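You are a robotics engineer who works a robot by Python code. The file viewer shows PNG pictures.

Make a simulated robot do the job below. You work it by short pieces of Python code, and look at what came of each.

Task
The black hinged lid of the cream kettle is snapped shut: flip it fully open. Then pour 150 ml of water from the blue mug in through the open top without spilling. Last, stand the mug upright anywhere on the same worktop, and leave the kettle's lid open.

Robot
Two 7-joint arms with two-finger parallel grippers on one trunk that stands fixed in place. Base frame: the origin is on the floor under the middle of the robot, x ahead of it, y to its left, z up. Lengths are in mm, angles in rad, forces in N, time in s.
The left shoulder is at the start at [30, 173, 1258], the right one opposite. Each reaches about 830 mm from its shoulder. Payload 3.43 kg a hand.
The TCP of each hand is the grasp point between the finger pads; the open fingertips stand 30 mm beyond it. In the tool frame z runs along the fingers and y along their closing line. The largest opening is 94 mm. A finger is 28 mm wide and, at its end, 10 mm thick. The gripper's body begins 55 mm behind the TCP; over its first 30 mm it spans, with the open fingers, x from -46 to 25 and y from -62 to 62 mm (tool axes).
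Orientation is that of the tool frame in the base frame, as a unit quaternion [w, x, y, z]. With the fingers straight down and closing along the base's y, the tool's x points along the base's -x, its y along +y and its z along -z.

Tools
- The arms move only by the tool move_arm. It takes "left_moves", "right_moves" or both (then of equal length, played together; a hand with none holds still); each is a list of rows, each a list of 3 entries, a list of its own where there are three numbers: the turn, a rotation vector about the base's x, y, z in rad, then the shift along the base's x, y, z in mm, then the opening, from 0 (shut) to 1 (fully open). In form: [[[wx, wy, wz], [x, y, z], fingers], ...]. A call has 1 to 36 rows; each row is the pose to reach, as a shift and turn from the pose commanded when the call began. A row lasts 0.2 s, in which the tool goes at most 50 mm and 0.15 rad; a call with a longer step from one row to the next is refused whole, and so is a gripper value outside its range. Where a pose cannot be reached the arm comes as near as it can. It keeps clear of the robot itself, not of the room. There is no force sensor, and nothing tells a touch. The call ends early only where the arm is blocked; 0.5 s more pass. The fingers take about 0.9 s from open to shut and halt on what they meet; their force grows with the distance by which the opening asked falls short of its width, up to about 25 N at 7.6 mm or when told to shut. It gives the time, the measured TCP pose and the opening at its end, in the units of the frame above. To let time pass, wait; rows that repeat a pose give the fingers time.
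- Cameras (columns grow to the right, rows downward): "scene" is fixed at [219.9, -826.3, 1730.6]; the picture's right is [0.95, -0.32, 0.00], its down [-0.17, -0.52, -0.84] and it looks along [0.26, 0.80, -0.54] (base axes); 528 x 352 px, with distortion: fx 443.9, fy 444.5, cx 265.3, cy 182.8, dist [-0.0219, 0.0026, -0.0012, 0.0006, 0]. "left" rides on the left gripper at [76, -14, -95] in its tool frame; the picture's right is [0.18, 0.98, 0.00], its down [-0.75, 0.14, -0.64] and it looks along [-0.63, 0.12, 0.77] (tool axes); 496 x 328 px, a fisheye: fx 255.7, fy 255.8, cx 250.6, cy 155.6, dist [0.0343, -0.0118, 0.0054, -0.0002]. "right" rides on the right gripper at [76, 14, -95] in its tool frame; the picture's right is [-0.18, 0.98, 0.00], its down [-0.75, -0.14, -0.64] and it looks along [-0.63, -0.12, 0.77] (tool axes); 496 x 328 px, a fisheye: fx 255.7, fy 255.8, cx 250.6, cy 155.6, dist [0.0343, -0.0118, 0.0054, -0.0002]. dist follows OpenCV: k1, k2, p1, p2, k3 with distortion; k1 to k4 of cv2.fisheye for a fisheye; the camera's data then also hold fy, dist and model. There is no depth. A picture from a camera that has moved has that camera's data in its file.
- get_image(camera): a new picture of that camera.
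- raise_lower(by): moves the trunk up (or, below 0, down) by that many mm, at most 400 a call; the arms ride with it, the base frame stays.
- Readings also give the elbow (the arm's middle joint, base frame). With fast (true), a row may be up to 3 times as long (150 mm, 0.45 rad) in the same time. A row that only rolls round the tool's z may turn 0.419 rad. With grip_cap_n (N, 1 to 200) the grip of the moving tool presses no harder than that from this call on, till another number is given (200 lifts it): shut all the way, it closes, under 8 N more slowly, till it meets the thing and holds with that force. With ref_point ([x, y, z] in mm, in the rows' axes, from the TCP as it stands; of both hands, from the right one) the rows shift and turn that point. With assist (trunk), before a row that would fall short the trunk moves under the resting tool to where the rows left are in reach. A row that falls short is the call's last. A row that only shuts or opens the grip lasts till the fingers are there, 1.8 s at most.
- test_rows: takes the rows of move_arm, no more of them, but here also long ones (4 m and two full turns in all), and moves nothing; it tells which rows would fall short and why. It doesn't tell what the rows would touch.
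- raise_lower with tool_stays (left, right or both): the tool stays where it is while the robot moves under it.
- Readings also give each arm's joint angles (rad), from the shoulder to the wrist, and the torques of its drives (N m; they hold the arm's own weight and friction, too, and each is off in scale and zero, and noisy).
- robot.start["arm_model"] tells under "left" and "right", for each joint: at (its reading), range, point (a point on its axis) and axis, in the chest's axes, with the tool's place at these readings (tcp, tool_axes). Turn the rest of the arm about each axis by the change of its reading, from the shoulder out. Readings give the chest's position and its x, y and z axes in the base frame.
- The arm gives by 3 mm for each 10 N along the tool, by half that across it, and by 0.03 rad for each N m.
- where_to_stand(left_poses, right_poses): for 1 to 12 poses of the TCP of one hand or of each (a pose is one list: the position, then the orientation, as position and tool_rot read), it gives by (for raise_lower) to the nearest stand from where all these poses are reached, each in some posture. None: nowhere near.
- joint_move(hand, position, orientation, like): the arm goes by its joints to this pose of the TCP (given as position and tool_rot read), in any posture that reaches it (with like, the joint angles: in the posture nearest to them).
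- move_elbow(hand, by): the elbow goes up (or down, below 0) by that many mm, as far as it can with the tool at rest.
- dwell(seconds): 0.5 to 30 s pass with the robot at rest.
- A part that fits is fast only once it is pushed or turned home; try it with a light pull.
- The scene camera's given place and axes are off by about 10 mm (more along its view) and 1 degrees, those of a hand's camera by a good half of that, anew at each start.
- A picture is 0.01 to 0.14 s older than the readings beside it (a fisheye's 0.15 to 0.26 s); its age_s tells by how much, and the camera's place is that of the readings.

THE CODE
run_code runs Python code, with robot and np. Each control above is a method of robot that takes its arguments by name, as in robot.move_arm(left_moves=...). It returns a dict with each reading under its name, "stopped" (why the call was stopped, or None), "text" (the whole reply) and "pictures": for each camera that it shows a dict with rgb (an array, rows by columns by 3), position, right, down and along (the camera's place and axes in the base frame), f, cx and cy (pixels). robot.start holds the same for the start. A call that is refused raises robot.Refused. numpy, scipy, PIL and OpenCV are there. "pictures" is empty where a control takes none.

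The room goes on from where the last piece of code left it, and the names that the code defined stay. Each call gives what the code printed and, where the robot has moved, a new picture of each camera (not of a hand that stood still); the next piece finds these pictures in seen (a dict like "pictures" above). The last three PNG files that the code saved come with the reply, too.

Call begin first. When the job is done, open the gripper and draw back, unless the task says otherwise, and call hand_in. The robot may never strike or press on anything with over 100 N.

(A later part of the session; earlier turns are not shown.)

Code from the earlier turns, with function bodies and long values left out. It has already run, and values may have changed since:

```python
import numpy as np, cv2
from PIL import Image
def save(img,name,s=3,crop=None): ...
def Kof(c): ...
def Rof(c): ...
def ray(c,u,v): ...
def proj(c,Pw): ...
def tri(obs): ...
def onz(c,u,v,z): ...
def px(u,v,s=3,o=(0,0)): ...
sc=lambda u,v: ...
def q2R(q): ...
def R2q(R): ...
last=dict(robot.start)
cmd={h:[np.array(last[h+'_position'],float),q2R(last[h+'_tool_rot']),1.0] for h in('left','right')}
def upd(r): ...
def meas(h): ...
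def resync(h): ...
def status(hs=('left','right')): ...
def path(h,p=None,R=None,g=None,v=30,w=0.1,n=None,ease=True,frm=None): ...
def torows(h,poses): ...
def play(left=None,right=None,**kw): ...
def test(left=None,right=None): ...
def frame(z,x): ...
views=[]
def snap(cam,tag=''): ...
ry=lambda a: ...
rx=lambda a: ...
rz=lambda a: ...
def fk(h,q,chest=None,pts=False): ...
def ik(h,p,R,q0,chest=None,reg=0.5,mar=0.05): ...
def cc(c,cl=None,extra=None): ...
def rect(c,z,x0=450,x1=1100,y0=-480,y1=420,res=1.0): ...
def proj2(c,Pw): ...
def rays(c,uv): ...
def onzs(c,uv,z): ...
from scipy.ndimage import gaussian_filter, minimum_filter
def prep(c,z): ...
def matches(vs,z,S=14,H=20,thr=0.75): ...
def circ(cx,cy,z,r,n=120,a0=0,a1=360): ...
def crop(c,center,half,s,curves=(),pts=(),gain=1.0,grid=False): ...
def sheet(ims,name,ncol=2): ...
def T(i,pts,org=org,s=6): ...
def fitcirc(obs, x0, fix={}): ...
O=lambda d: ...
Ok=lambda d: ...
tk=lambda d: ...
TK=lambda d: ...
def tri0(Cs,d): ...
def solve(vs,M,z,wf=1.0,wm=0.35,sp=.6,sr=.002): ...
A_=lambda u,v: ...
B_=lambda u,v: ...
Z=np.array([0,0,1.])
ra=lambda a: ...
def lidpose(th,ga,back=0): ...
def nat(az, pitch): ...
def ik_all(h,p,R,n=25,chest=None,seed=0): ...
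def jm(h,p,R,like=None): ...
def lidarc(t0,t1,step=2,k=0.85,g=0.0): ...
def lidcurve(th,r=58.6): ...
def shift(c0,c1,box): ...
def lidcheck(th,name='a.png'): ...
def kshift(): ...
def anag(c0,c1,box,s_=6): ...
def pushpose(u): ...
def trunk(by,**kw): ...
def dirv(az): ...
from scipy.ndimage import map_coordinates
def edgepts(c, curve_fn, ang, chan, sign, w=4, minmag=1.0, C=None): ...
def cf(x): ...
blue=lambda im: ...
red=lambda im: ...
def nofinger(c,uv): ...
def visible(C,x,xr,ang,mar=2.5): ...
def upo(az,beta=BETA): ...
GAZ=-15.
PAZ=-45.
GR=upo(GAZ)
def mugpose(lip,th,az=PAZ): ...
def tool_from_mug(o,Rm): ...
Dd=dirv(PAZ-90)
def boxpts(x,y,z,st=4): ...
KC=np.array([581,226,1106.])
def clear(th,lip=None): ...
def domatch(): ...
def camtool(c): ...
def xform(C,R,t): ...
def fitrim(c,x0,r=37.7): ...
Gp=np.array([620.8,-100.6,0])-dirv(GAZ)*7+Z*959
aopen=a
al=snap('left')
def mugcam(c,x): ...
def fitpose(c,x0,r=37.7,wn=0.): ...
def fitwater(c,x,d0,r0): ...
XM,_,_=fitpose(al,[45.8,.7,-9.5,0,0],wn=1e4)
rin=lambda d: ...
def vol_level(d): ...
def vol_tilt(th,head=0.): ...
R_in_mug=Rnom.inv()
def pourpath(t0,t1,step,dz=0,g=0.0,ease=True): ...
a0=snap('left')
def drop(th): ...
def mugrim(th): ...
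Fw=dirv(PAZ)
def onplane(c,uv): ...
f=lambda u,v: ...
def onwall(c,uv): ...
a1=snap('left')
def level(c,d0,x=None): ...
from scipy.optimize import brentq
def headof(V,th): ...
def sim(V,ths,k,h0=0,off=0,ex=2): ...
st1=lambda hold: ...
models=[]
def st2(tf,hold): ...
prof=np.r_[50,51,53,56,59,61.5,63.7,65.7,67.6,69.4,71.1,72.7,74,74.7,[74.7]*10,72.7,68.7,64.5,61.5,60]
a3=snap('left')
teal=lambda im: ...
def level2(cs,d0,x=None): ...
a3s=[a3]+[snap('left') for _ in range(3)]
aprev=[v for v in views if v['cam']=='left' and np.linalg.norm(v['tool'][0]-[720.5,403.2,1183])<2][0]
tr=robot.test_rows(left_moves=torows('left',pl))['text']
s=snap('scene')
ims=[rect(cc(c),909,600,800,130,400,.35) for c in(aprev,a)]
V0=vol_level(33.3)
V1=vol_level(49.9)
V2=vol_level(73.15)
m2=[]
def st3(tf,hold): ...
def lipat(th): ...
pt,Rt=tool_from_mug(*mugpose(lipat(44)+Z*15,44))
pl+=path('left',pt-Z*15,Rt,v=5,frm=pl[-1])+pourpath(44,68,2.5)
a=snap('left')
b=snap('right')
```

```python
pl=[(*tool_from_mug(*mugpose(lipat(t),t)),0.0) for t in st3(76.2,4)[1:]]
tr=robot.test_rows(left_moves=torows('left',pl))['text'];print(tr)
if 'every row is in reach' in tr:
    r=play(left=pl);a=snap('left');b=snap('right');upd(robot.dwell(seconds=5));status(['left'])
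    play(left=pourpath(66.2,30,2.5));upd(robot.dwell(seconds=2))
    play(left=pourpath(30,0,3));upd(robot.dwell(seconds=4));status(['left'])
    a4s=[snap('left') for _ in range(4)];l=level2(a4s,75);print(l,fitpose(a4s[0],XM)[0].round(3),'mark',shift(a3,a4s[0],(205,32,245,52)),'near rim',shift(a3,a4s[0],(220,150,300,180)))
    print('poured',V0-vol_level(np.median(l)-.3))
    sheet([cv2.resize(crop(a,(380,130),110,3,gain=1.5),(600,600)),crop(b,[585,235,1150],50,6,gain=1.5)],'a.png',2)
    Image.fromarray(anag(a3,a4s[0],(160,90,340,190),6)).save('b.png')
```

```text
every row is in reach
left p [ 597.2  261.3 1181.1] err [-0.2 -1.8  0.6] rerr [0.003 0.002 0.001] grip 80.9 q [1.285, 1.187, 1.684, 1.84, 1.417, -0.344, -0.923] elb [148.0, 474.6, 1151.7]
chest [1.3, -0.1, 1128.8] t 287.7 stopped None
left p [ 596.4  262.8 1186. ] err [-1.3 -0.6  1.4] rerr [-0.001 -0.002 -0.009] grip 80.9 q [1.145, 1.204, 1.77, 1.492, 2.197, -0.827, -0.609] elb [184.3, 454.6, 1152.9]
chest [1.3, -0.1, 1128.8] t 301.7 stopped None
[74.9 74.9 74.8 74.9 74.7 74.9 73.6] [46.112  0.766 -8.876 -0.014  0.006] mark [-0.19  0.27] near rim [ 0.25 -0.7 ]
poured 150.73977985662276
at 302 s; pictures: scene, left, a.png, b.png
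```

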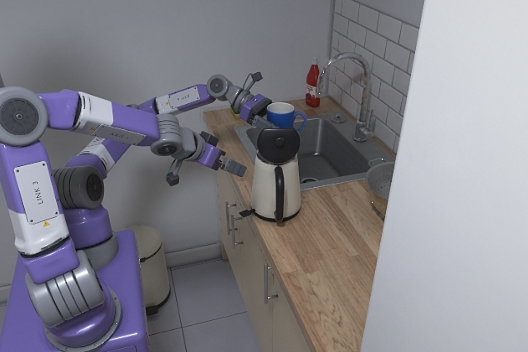

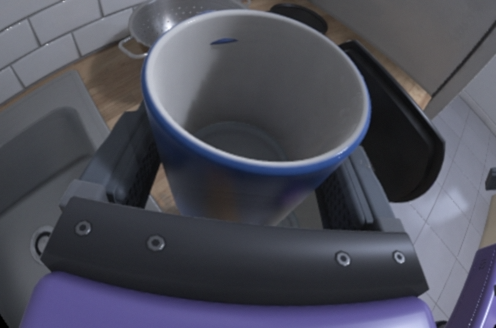

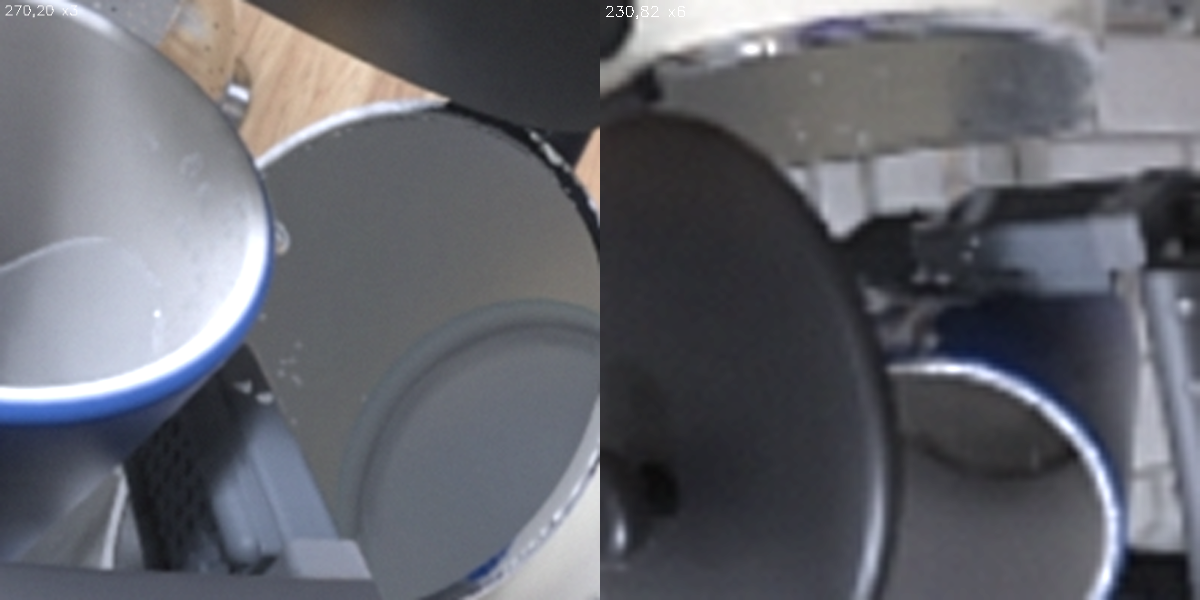

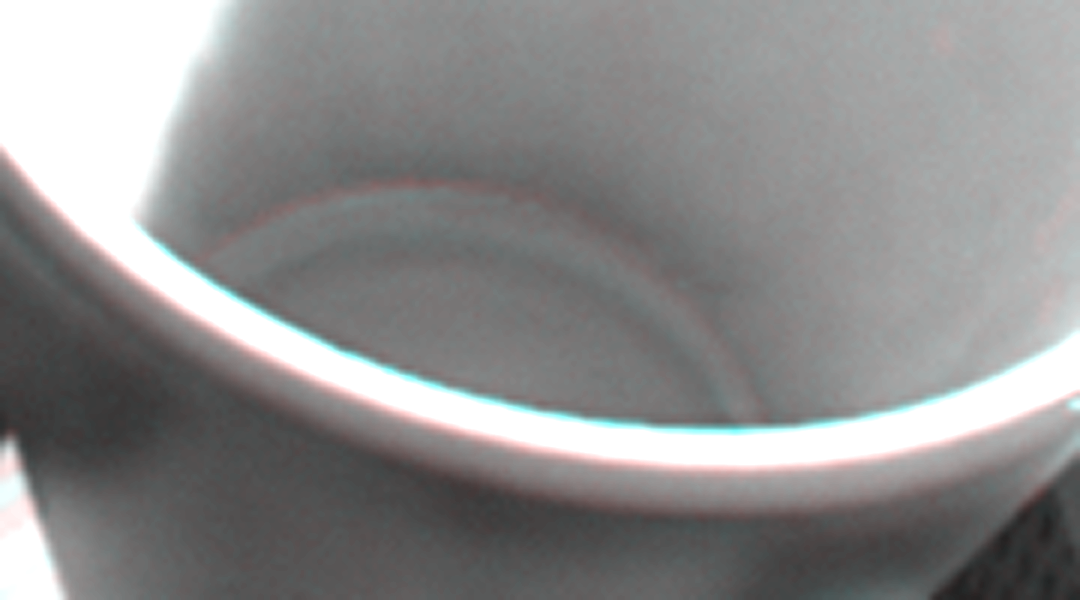

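```python
p,R,_=cmd['left']
play(left=path('left',[p[0]+12,p[1]+12,1320],v=18));status(['left']);resync('left')
resync('right')
pr=path('right',[400,-300,1180],nat(35,55),v=35);test(right=pr);play(right=pr);status(['right'])
pl=path('left',[600,-70,1320],GR,v=22);test(left=pl);play(left=pl);status(['left'])
pl=path('left',Gp+Z*40,GR,v=22);test(left=pl);play(left=pl);status(['left'])
```

```text
left p [ 609.   274.8 1322.1] err [-0.7 -0.6  2.1] rerr [-0.    -0.002 -0.007] grip 80.9 q [0.916, 1.007, 1.847, 1.08, 2.286, -1.094, -0.607] elb [221.1, 416.8, 1232.0]
chest [1.3, -0.1, 1128.8] t 304.4 stopped None
right every row is in reach
right p [ 399.  -299.4 1179.8] err [-1.   0.6 -0.2] rerr [-0.005 -0.004  0.003] grip 94.1 q [-1.681, 0.225, -2.206, 1.979, 0.55, 0.929, -1.456] elb [51.9, -231.2, 1446.8]
chest [1.3, -0.1, 1128.6] t 308.3 stopped None
left every row is in reach
left p [ 600.4  -70.7 1319. ] err [ 0.4 -0.7 -1. ] rerr [-0.003  0.004 -0.003] grip 80.9 q [-0.016, 0.668, 0.941, 1.491, 1.316, -0.841, 1.246] elb [244.5, 227.2, 1361.9]
chest [1.2, -0.2, 1128.6] t 313.5 stopped None
left every row is in reach
left p [613.6 -99.6 999. ] err [-0.4 -0.8  0. ] rerr [-0.003  0.004 -0.005] grip 80.9 q [0.075, 1.223, 0.709, 1.714, 0.377, -1.005, 1.974] elb [341.1, 202.1, 1205.2]
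chest [1.3, -0.3, 1128.7] t 318.2 stopped None
at 318 s; pictures: scene, right, left
```

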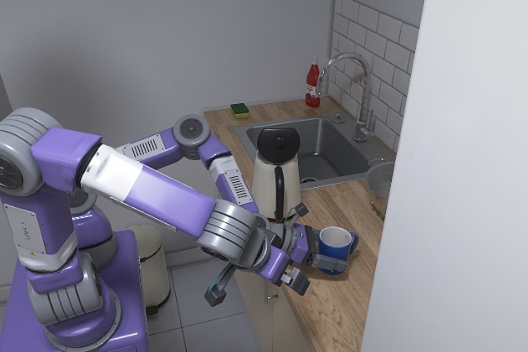

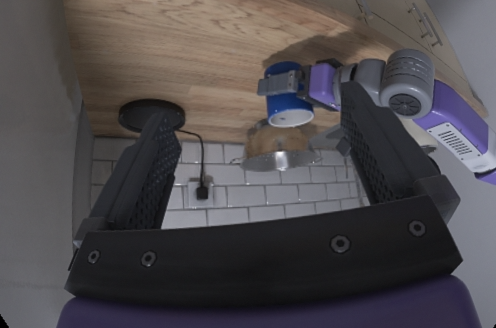

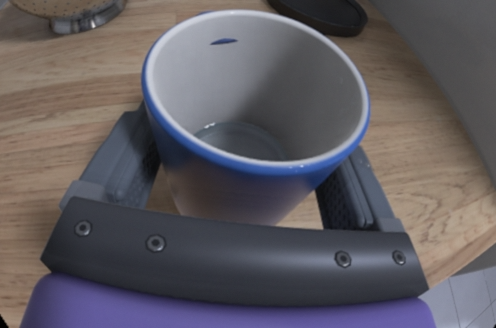

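```python
play(left=path('left',Gp+Z*5,GR,v=7));print(meas('left')[0],last['left_joint torques'])
play(left=path('left',Gp-Z*0.8,GR,v=1.5));print(meas('left')[0],last['left_joint torques'])
p,R,_=cmd['left']
play(left=[(p,R,1.0)]*2);upd(robot.dwell(seconds=2));status(['left'])
afs=[snap('left') for _ in range(3)]
xo=fitpose(aopen,XM,wn=1e4)[0];xf=fitpose(afs[0],XM,wn=1e4)[0];print(xo.round(2),xf.round(2))
l0=level2([aopen],33,xo);l1=level2(afs,75,xf);print(l0,l1,'poured',vol_level(np.median(l0))-vol_level(np.median(l1)))
```

```text
[614.  -99.4 963.3] [-5.43, -18.35, 7.45, -2.52, -1.48, -0.91, -0.04]
[614.  -99.2 959.4] [-4.72, -14.86, 4.88, -1.32, -0.49, -0.38, 0.02]
left p [ 614.7 -100.3  956.3] err [ 0.7 -1.5 -1.9] rerr [ 0.001  0.004 -0.005] grip 93.8 q [0.087, 1.312, 0.674, 1.677, 0.286, -1.021, 2.011] elb [348.5, 198.7, 1178.4]
chest [-1.3, -0.4, 1127.9] t 324.7 stopped None
[45.42  0.44 -8.38  0.   -0.  ] [ 46.73   0.67 -11.24   0.    -0.  ]
[33.4 33.3 33.3 33.3 33.3 33.4 33.5] [73.6 73.5 73.2 73.2 73.5 74.1 73.3] poured 146.84272698672697
at 325 s; pictures: scene, left
```

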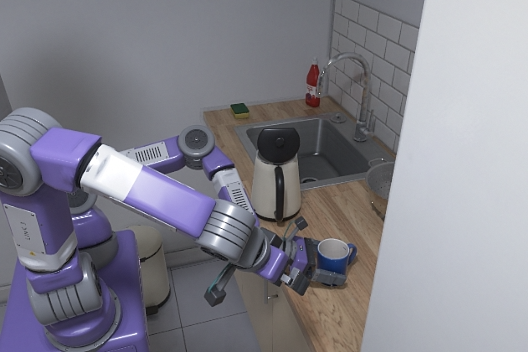

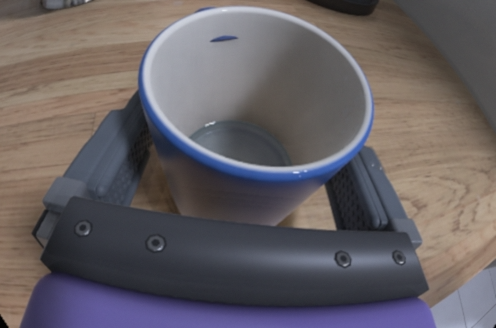

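```python
resync('left');p,R,_=cmd['left']
pl=path('left',p-dirv(GAZ)*45+Z*18,v=8);pl+=path('left',p-dirv(GAZ)*90+Z*70,frm=pl[-1],v=15);pl+=path('left',[520,-50,1330],frm=pl[-1],v=35)
test(left=pl);play(left=pl);status(['left'])
pl=path('left',[540,290,1370],upo(-15,45),v=35);test(left=pl);play(left=pl);upd(robot.dwell(seconds=3));status()
a=snap('left');s=snap('scene');b=snap('right')
sheet([crop(a,[581,226,1050],80,5,[lidcurve(86)],gain=1.4),crop(s,[600,130,1020],80,5,[lidcurve(86)],gain=1.3)],'a.png')
Image.fromarray(anag(views[0],s,(200,50,400,300),4)).save('b.png')
```

```text
left every row is in reach
left p [ 520.1  -48.7 1330. ] err [0.1 1.3 0. ] rerr [0. 0. 0.] grip 93.8 q [0.166, 0.464, 1.129, 1.792, 1.354, -0.895, 1.379] elb [189.8, 265.2, 1394.4]
chest [0.4, -0.2, 1128.6] t 331.8 stopped None
left every row is in reach
left p [ 540.6  291.3 1368.6] err [ 0.6  1.3 -1.4] rerr [-0.005 -0.     0.006] grip 93.8 q [0.965, 0.501, 1.587, 1.171, 2.236, -1.26, 0.016] elb [146.8, 373.3, 1357.7]
right p [ 399.8 -298.1 1181.2] err [-0.2  1.9  1.2] rerr [-0.005 -0.002  0.001] grip 94.1 q [-1.681, 0.225, -2.206, 1.983, 0.55, 0.927, -1.457] elb [52.9, -229.2, 1445.2]
chest [0.3, -0.2, 1128.4] t 338.1 stopped None
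at 338 s; pictures: scene, left, a.png, b.png
```

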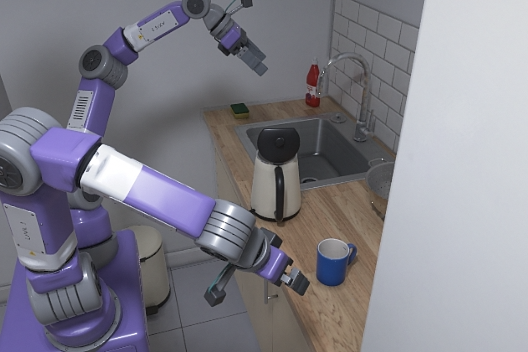

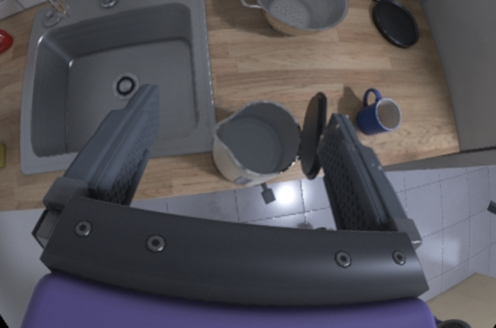

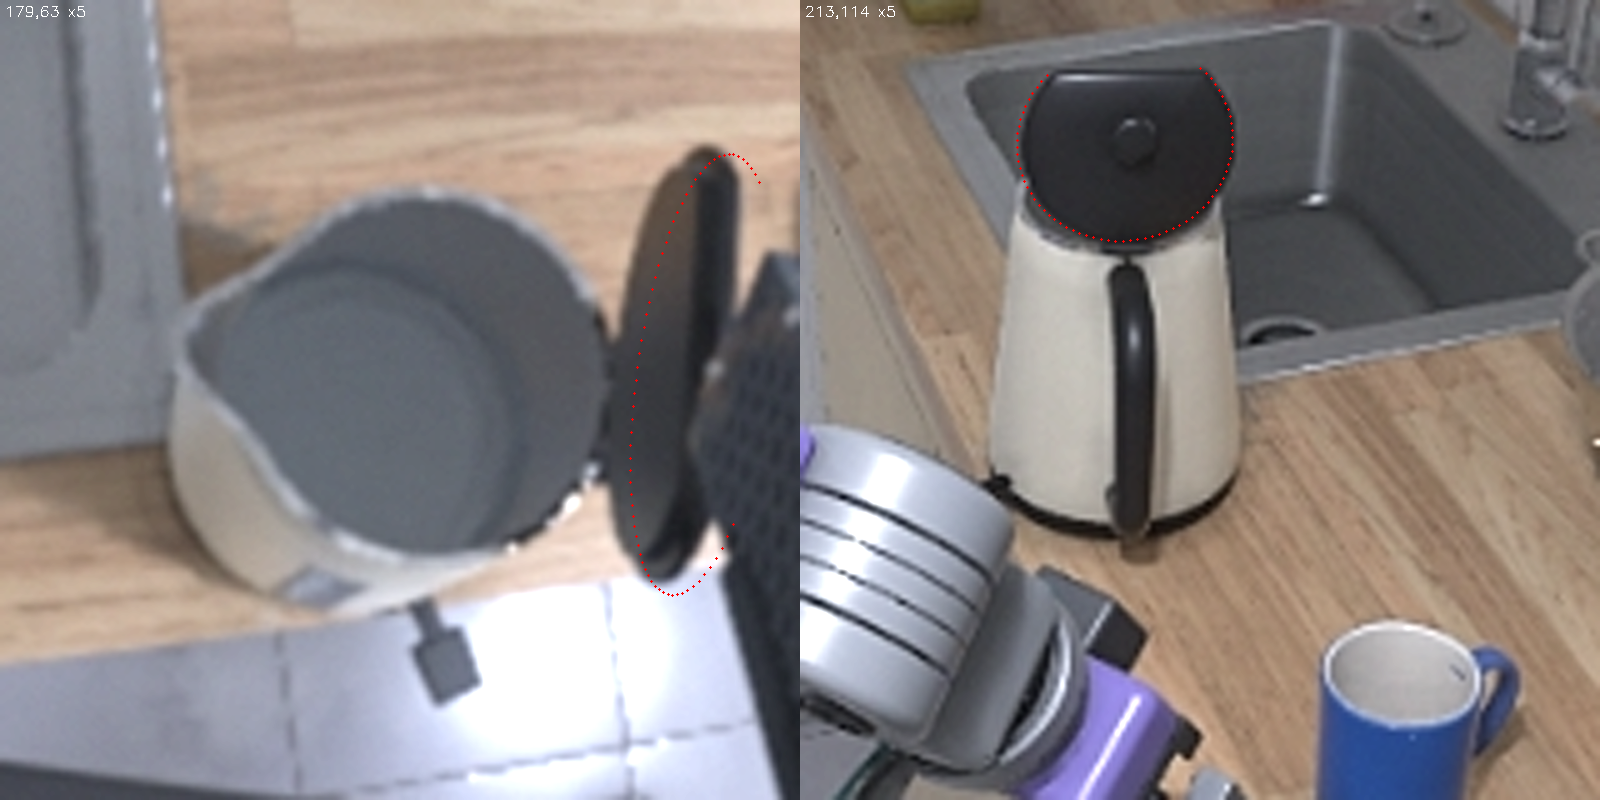

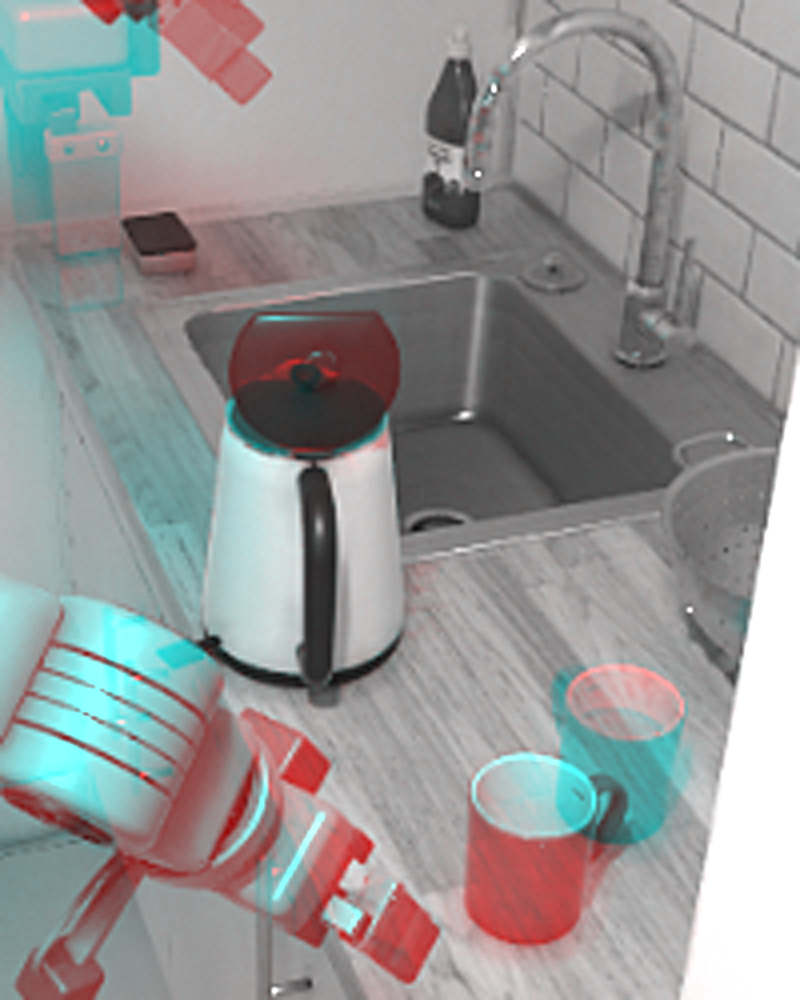

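```python
sref=[v for v in views[45:] if v['cam']=='scene'][0]
print(views.index(sref) if 0 else '', 'lid shift px',shift(sref,s,(254,124,302,165)),'kettle shift px',shift(views[0],s,(256,168,300,220)))
sheet([crop(sref,(277,150),32,8,gain=1.4),crop(s,(277,150),32,8,gain=1.4)],'a.png')
```

```text
lid shift px [-0.01 -0.1 ] kettle shift px [0.  0.1]
at 338 s; pictures: a.png
```

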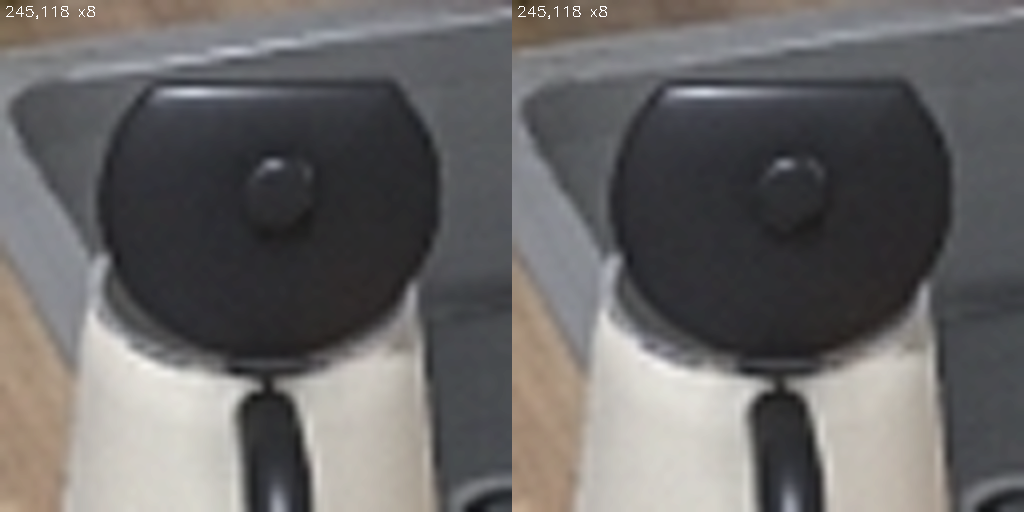

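Request:
hand_in()

```text
Handed in.
```

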